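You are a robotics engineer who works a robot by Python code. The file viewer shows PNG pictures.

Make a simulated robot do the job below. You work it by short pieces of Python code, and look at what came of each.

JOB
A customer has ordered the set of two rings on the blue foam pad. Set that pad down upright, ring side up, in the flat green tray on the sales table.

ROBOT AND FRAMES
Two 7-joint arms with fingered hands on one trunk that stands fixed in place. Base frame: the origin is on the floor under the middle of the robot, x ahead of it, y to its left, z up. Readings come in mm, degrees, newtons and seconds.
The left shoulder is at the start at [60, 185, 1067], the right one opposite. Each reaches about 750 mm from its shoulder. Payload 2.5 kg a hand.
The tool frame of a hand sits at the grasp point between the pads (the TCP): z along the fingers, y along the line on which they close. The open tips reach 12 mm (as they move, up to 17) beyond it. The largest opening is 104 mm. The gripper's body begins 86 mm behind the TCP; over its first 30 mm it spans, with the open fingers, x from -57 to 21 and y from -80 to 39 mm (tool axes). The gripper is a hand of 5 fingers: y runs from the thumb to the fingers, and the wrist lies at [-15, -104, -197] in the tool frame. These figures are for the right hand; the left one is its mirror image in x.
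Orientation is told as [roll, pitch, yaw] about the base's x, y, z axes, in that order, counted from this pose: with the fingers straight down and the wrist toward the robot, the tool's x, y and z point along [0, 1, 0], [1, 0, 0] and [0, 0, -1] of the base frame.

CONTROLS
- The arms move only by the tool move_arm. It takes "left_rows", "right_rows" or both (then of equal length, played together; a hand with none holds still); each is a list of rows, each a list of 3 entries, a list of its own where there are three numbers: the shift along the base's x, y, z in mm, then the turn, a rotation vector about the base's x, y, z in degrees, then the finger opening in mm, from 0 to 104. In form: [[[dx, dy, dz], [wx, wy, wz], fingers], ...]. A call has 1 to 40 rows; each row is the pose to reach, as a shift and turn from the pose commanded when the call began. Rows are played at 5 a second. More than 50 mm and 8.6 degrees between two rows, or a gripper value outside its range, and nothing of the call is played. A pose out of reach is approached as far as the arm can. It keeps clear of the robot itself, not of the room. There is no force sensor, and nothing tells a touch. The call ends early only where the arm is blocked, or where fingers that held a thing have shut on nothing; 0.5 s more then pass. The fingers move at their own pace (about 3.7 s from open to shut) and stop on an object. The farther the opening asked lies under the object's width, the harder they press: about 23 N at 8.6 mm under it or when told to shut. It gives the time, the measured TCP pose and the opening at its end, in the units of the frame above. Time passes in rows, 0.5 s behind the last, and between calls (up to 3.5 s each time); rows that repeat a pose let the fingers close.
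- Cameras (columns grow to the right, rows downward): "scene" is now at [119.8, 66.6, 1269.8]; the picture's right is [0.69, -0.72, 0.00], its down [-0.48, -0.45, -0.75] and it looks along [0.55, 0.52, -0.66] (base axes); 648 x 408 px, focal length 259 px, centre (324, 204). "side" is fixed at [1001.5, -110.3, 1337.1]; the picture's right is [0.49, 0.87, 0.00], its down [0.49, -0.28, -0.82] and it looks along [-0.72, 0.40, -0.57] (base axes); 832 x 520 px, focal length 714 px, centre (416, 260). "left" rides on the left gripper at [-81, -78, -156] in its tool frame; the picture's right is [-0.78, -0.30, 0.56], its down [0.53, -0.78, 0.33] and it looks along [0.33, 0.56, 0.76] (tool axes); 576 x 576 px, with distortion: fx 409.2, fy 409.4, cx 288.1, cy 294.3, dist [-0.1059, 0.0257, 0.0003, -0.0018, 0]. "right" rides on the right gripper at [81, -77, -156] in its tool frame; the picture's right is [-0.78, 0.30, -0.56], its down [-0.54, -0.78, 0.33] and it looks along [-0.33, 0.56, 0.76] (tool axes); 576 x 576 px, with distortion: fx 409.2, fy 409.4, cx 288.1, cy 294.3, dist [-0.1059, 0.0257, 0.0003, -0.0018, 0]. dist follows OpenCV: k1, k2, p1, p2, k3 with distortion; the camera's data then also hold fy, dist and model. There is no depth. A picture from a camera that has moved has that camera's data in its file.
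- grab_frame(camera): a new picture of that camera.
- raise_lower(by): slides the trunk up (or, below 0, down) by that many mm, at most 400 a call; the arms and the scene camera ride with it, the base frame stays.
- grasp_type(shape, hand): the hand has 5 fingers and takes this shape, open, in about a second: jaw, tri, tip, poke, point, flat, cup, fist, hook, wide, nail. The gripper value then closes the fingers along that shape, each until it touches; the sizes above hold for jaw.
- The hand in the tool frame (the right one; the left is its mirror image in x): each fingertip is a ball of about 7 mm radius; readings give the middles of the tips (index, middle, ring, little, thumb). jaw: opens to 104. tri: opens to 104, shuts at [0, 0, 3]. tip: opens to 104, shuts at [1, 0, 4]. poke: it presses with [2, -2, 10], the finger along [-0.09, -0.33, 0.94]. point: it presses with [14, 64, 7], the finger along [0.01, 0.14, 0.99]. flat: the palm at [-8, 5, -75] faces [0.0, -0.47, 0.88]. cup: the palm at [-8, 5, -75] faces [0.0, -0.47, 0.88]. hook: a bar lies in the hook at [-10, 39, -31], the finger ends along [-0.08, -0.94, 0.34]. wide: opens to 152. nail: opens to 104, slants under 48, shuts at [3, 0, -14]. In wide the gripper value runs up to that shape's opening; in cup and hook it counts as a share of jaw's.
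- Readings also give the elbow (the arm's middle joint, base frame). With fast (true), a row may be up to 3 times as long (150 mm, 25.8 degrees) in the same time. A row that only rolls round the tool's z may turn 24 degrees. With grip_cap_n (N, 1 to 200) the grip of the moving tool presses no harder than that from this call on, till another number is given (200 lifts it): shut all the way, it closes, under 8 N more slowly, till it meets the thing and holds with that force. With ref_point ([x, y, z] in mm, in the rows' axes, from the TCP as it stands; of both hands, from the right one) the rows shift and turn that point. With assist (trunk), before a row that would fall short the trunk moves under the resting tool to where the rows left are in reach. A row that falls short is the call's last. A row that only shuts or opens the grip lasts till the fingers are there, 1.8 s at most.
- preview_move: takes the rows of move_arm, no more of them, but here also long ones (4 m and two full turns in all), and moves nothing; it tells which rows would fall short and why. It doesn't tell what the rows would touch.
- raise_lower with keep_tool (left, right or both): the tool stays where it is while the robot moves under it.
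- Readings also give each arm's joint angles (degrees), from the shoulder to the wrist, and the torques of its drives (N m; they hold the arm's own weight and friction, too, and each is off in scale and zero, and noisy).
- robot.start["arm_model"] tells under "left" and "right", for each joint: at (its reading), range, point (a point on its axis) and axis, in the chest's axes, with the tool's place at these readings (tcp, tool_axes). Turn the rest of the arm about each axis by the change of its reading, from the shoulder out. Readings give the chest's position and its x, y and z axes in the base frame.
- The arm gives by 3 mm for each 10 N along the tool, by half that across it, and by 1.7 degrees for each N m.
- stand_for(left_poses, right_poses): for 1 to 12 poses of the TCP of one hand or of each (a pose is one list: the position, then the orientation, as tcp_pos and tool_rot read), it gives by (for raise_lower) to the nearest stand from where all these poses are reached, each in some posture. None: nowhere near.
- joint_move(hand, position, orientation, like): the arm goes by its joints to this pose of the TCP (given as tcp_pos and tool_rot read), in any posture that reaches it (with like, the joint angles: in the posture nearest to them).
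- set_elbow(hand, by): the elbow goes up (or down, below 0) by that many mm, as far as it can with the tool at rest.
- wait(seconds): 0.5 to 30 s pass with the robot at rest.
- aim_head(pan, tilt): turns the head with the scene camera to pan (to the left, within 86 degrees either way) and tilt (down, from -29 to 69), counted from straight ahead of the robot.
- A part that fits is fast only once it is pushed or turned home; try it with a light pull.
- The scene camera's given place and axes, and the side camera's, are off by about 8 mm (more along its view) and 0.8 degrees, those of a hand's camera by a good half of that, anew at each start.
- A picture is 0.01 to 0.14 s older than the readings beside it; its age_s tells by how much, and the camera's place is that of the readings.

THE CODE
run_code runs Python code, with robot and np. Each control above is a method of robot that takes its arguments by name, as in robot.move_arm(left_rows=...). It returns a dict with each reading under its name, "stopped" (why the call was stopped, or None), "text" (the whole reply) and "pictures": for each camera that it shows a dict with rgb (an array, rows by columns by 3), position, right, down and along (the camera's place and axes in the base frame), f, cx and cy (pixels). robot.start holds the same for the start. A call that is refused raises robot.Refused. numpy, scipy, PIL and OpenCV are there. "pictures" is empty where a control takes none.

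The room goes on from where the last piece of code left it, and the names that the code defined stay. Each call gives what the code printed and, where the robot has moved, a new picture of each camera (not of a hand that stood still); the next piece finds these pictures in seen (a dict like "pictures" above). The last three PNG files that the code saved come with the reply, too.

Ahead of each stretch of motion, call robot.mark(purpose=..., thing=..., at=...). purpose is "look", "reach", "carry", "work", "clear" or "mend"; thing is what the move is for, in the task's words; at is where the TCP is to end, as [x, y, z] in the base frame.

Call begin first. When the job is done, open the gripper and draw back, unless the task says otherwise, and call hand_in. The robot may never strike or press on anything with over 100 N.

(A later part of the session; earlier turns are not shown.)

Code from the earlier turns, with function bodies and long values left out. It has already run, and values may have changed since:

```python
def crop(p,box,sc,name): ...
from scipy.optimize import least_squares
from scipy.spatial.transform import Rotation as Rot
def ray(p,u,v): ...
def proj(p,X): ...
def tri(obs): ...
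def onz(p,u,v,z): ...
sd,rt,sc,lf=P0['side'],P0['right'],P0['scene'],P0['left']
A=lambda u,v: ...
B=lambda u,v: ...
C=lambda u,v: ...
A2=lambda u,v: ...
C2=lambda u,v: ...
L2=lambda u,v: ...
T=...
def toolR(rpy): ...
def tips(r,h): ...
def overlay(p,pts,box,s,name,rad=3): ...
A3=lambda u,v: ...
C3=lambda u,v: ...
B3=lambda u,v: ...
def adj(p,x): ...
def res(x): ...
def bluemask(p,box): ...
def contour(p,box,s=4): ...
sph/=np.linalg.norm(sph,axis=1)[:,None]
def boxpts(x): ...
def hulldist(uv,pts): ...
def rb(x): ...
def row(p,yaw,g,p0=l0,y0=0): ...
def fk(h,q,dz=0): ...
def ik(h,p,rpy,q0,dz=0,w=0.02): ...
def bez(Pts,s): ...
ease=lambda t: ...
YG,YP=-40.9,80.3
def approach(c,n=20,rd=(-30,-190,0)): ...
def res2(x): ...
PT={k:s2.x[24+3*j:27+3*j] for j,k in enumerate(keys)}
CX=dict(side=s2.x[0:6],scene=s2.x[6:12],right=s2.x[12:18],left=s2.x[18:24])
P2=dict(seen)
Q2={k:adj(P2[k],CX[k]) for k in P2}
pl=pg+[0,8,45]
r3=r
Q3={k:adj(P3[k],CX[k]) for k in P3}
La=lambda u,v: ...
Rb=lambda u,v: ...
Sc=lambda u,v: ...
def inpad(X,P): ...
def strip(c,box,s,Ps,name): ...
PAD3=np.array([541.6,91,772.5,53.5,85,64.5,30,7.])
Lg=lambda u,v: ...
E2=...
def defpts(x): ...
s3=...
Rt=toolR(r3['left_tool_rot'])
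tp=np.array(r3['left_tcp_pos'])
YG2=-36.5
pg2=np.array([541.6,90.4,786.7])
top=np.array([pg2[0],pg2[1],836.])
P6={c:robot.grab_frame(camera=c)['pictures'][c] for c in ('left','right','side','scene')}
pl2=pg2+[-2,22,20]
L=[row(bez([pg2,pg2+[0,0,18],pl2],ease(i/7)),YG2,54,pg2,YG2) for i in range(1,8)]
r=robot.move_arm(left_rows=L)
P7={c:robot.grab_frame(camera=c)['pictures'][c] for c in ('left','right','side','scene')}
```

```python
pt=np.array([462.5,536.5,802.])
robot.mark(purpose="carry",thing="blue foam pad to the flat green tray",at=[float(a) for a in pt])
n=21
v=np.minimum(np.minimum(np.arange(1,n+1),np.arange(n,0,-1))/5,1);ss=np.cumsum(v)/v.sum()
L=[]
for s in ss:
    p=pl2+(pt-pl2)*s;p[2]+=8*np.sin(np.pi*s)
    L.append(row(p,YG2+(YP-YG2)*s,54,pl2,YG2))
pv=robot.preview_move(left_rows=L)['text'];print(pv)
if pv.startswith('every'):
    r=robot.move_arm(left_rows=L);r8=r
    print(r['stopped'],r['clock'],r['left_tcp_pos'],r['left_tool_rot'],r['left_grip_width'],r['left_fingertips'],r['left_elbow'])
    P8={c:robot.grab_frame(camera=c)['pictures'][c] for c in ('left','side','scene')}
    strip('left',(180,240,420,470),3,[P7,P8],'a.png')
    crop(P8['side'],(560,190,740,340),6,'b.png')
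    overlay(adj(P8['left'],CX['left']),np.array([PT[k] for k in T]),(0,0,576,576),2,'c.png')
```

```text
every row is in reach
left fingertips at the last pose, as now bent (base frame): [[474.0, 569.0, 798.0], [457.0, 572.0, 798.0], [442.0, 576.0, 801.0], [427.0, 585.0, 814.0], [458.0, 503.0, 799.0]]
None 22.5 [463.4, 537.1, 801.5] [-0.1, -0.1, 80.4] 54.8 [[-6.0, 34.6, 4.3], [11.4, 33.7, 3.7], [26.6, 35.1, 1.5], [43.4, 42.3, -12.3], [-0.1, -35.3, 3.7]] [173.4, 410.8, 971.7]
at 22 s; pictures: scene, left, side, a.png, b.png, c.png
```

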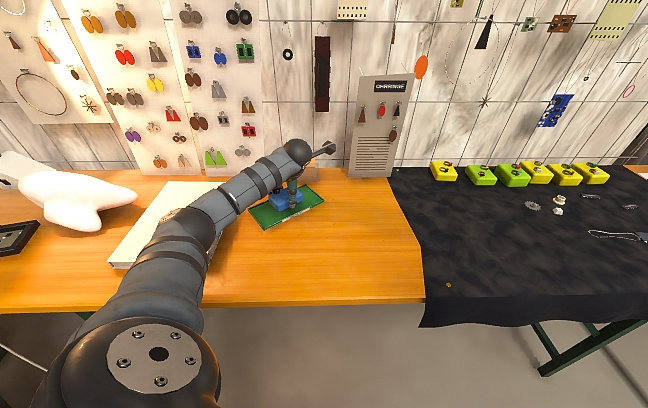

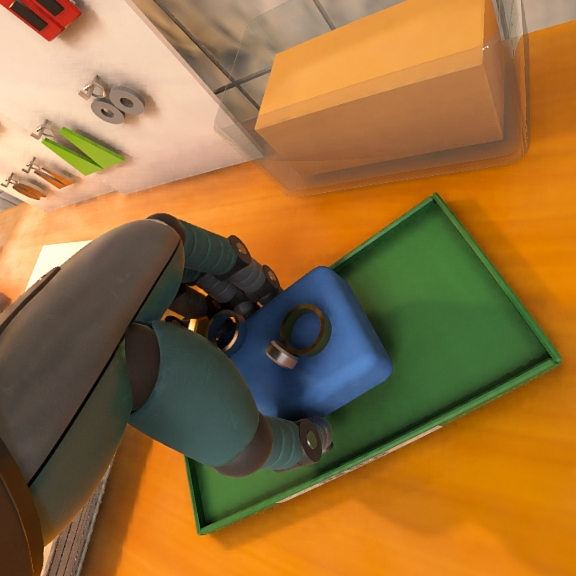

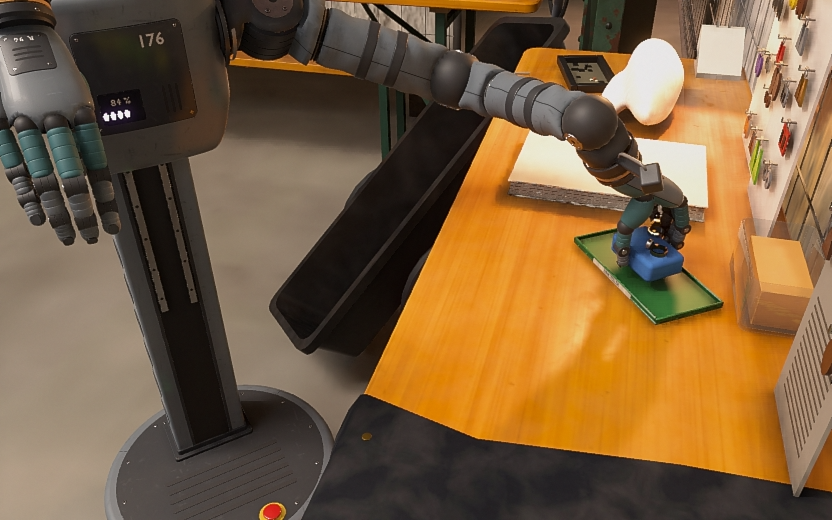

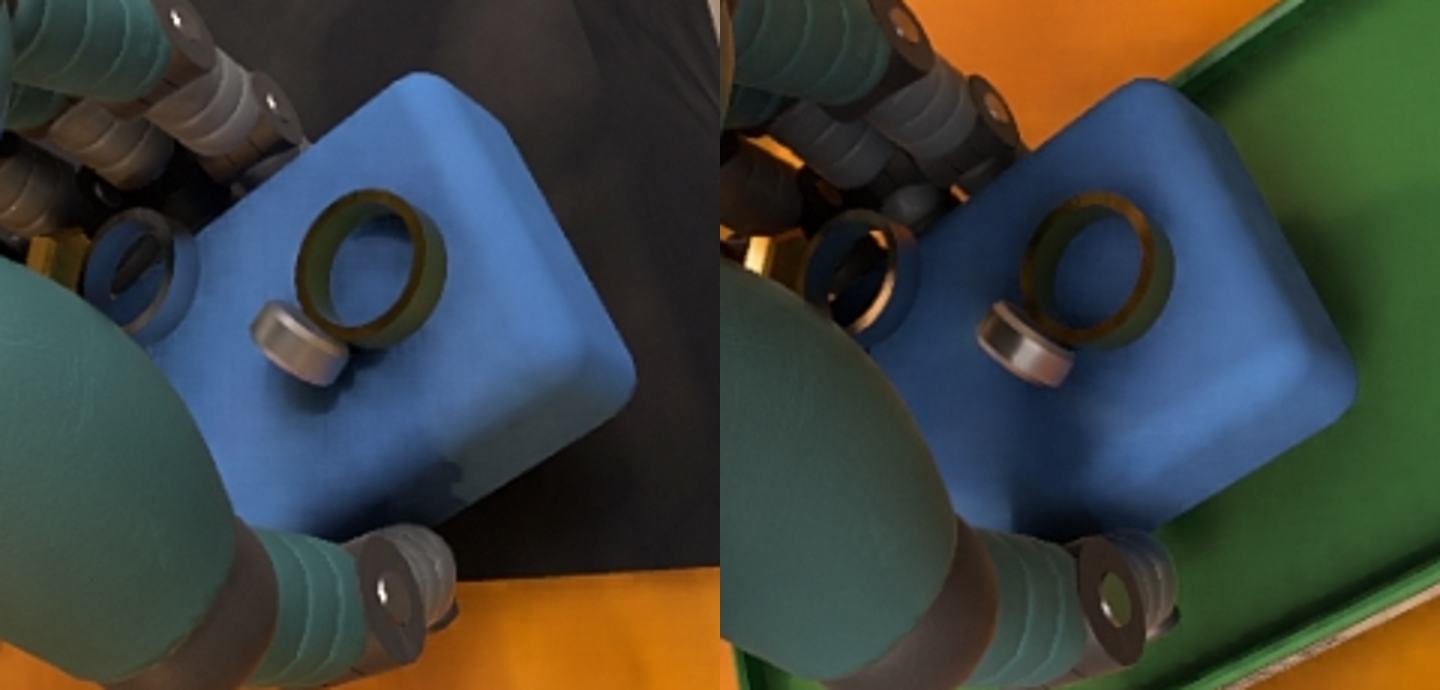

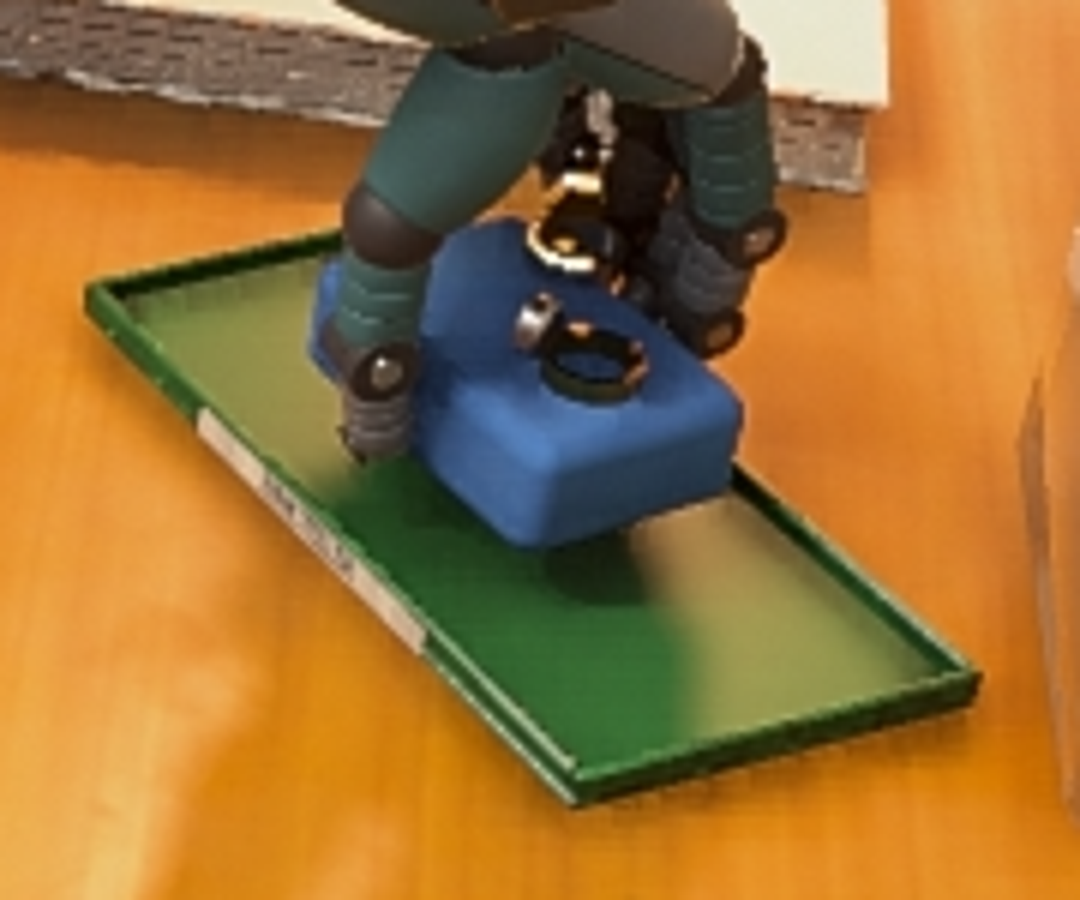

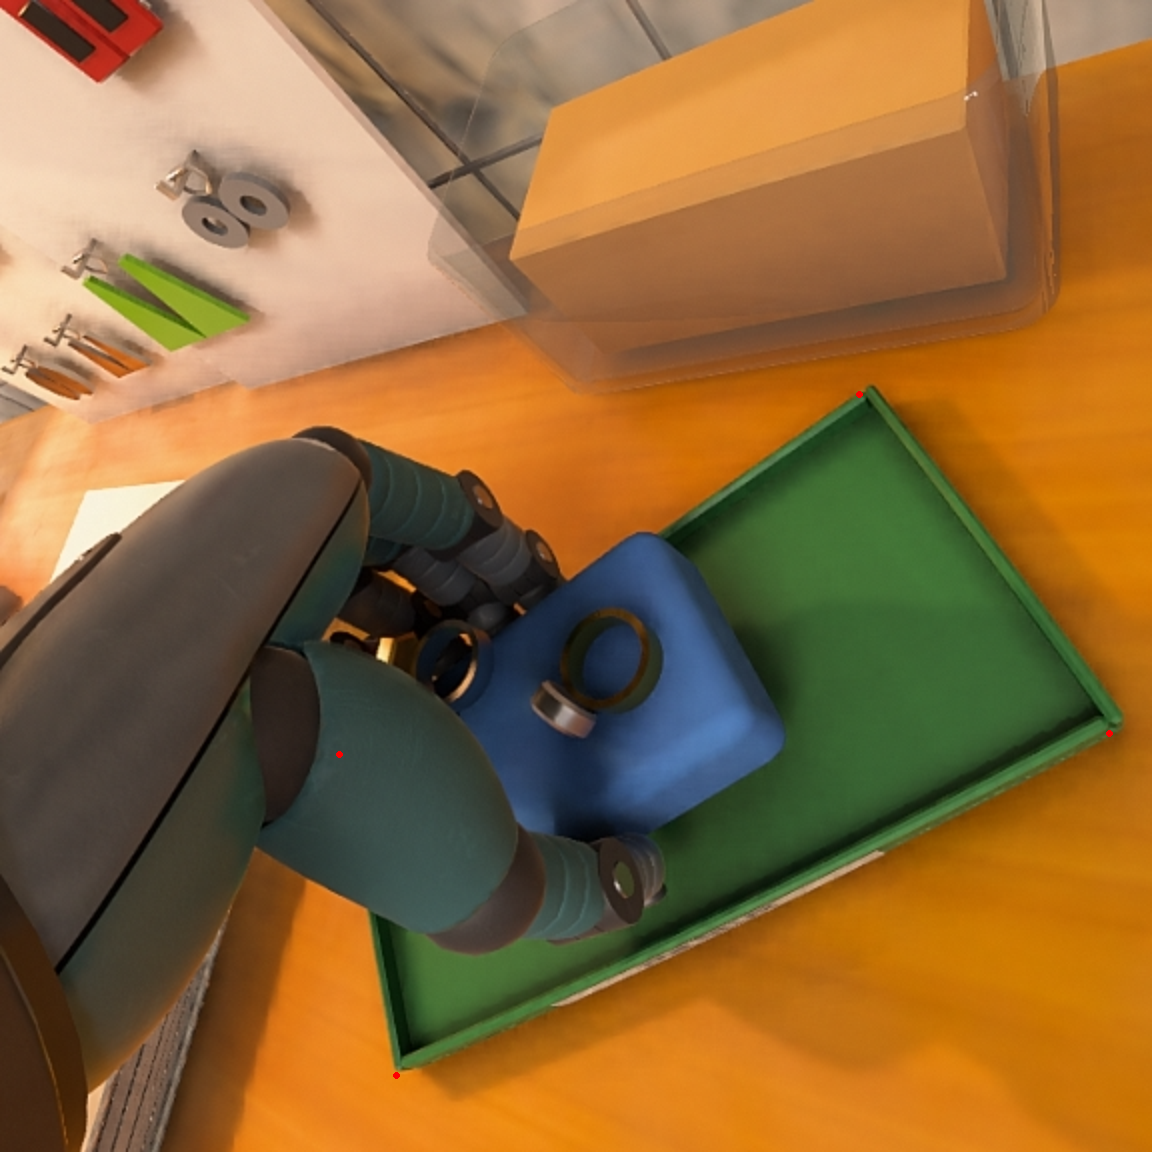

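```python
l8=adj(P8['left'],CX['left']);s8=adj(sd,CX['side'])
cs={}
for k,(u,v) in dict(t_fr=(873,384),t_nr=(1124,720),t_nl=(398,1070)).items():
    X,e=tri([(l8,u/2,v/2),(s8,*T[k][0][1:])]);cs[k]=onz(l8,u/2,v/2,779);print(k,X,e,cs[k])
print((cs['t_fr']+cs['t_nl'])/2,np.degrees(np.arctan2(*(cs['t_nr']-cs['t_nl'])[1::-1])),np.linalg.norm(cs['t_fr']-cs['t_nr']))
print(tri([(l8,875/2,415/2),(s8,*A2(440,112)[1:])]) if 0 else '', 'floor corner', [onz(l8,872/2,415/2,z) for z in (771,773,775)])
print('ring1',tri([(l8,605/2,656/2),(s8,560+594/6,190+355/6)]))
```

```text
t_fr [570.8 566.  783.1] [0.6, 0.6] [572.  569.6 779. ]
t_nr [554.  470.  781.3] [1.1, 1.1] [555.  471.2 779. ]
t_nl [358.2 504.5 779.3] [0.5, 0.5] [358.5 504.6 779. ]
[465.25 537.1  779.  ] -9.646628352345893 99.8576987517738
 floor corner [array([567.5, 568.1, 771. ]), array([567.1, 566.8, 773. ]), array([566.7, 565.4, 775. ])]
ring1 (array([487. , 530.3, 825.7]), [1.0, 1.0])
at 22 s; pictures: none, as the robot has not moved
```

```python
ps=np.array([462.5,536.3,787.5])
robot.mark(purpose="carry",thing="blue foam pad into the flat green tray",at=[float(a) for a in ps])
r=robot.move_arm(left_rows=[row(pt+(ps-pt)*ease(i/4),YP,54,pt,YP) for i in range(1,5)])
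print(r['stopped'],r['left_tcp_pos'],r['left_grip_width'])
if r['stopped'] is None:
    u=np.array([np.cos(np.radians(YP)),np.sin(np.radians(YP)),0])
    pr=ps+u*1.5+[0,0,8]
    robot.mark(purpose="clear",thing="blue foam pad",at=[float(a) for a in pr])
    L=[row(ps,YP,69,ps,YP)]+[row(ps+(pr-ps)*s,YP,g,ps,YP) for s,g in ((.4,74),(.6,80),(.75,86),(.9,92),(1,96))]
    r=robot.move_arm(left_rows=L)
    print(r['stopped'],r['left_tcp_pos'],r['left_grip_width'],r['left_fingertips'])
P9={c:robot.grab_frame(camera=c)['pictures'][c] for c in ('left','side','scene')}
crop(P9['side'],(560,190,740,340),6,'b.png')
```

```text
None [462.2, 536.4, 787.7] 54.8
None [462.4, 538.7, 796.7] 94.8 [[-6.4, 54.3, 3.4], [11.2, 55.5, 3.5], [26.6, 54.9, 0.4], [42.6, 53.3, -16.8], [0.2, -55.8, 3.3]]
at 27 s; pictures: scene, left, side, b.png
```

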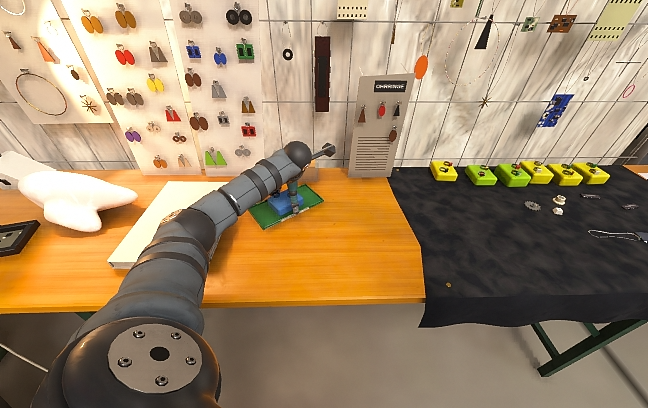

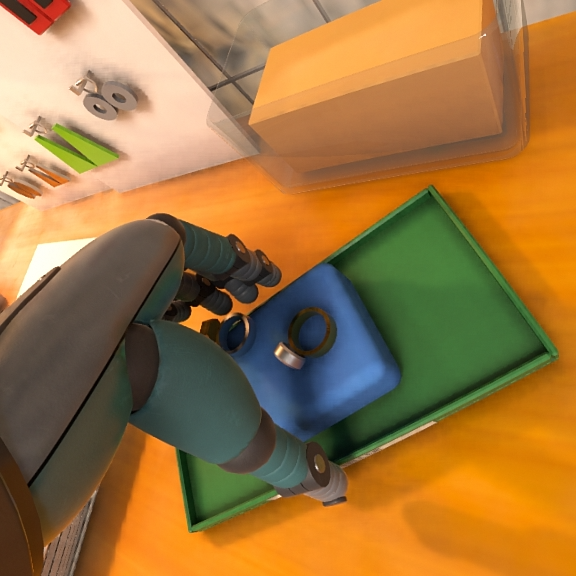

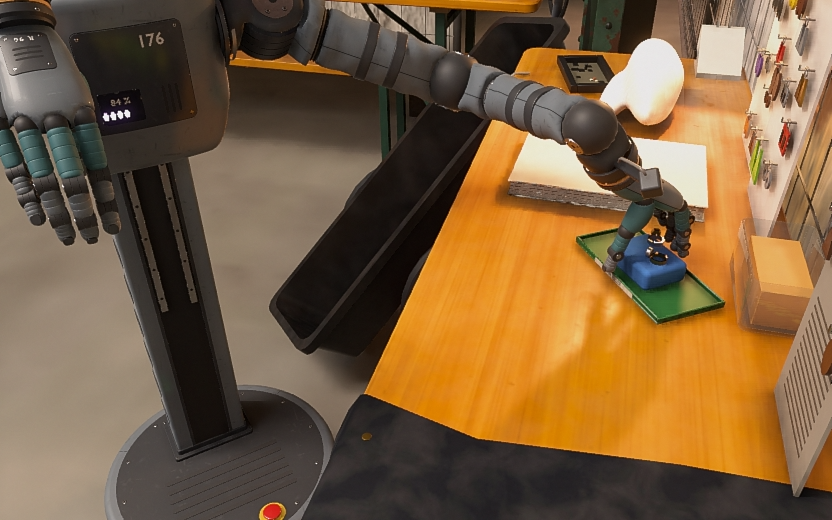

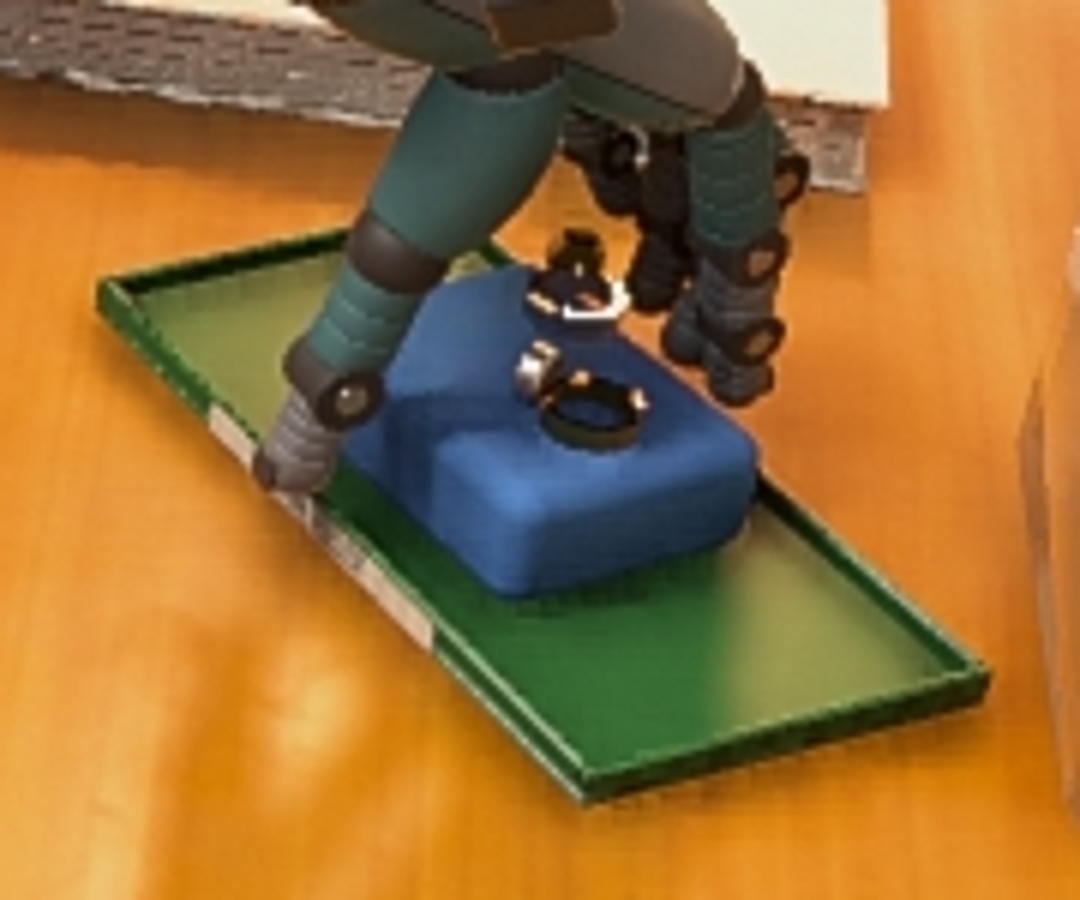

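```python
pe=pr+[-25,-50,125]
robot.mark(purpose="clear",thing="blue foam pad",at=[float(a) for a in pe])
r=robot.move_arm(left_rows=[row(bez([pr,pr+[0,0,60],pr+[0,0,110],pe],ease(i/8)),YP,96,pr,YP) for i in range(1,9)])
print(r['stopped'],r['left_tcp_pos'],r['left_grip_width'])
PA={c:robot.grab_frame(camera=c)['pictures'][c] for c in ('left','side','scene')}
crop(PA['side'],(560,190,740,340),6,'b.png')
```

```text
None [437.1, 487.6, 919.7] 94.8
at 29 s; pictures: scene, left, side, b.png
```

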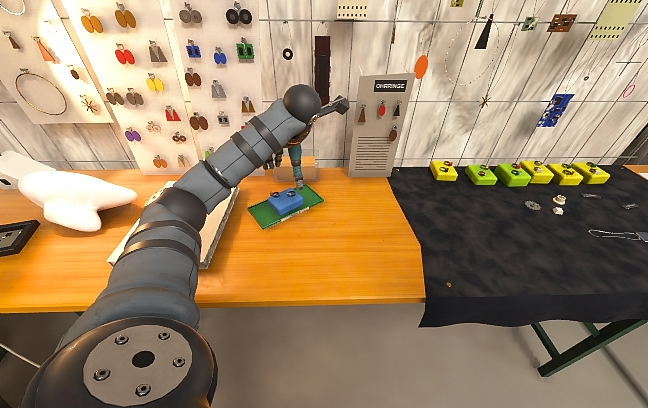

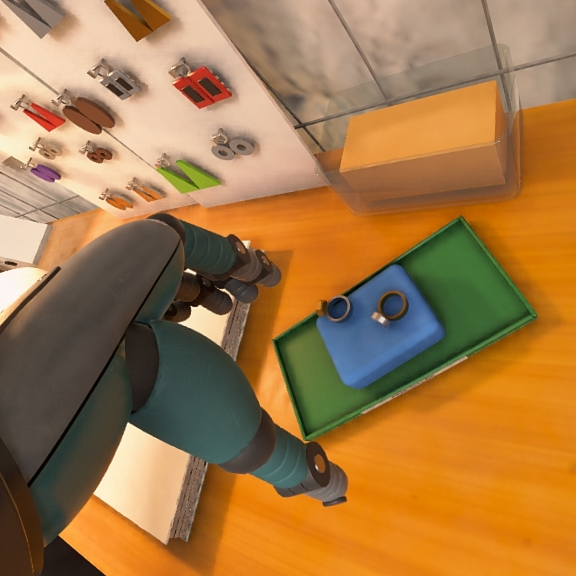

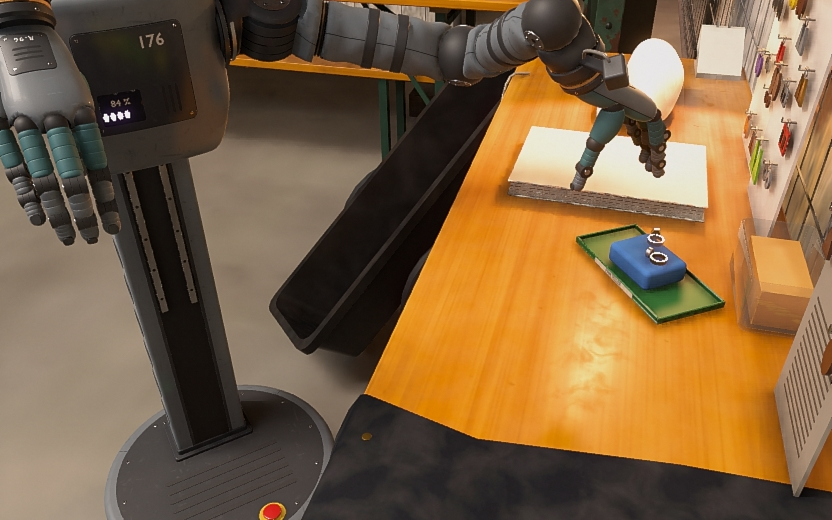

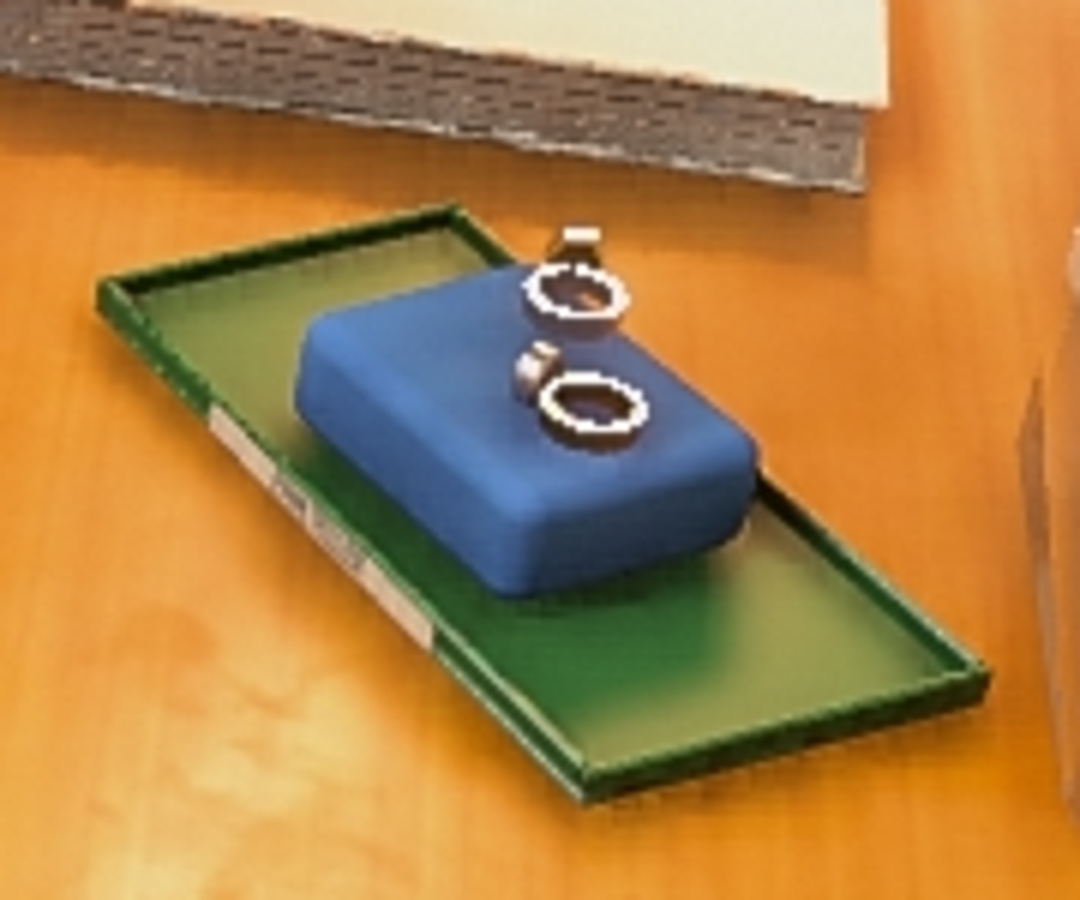

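Request:
hand_in()

```text
Handed in.
```

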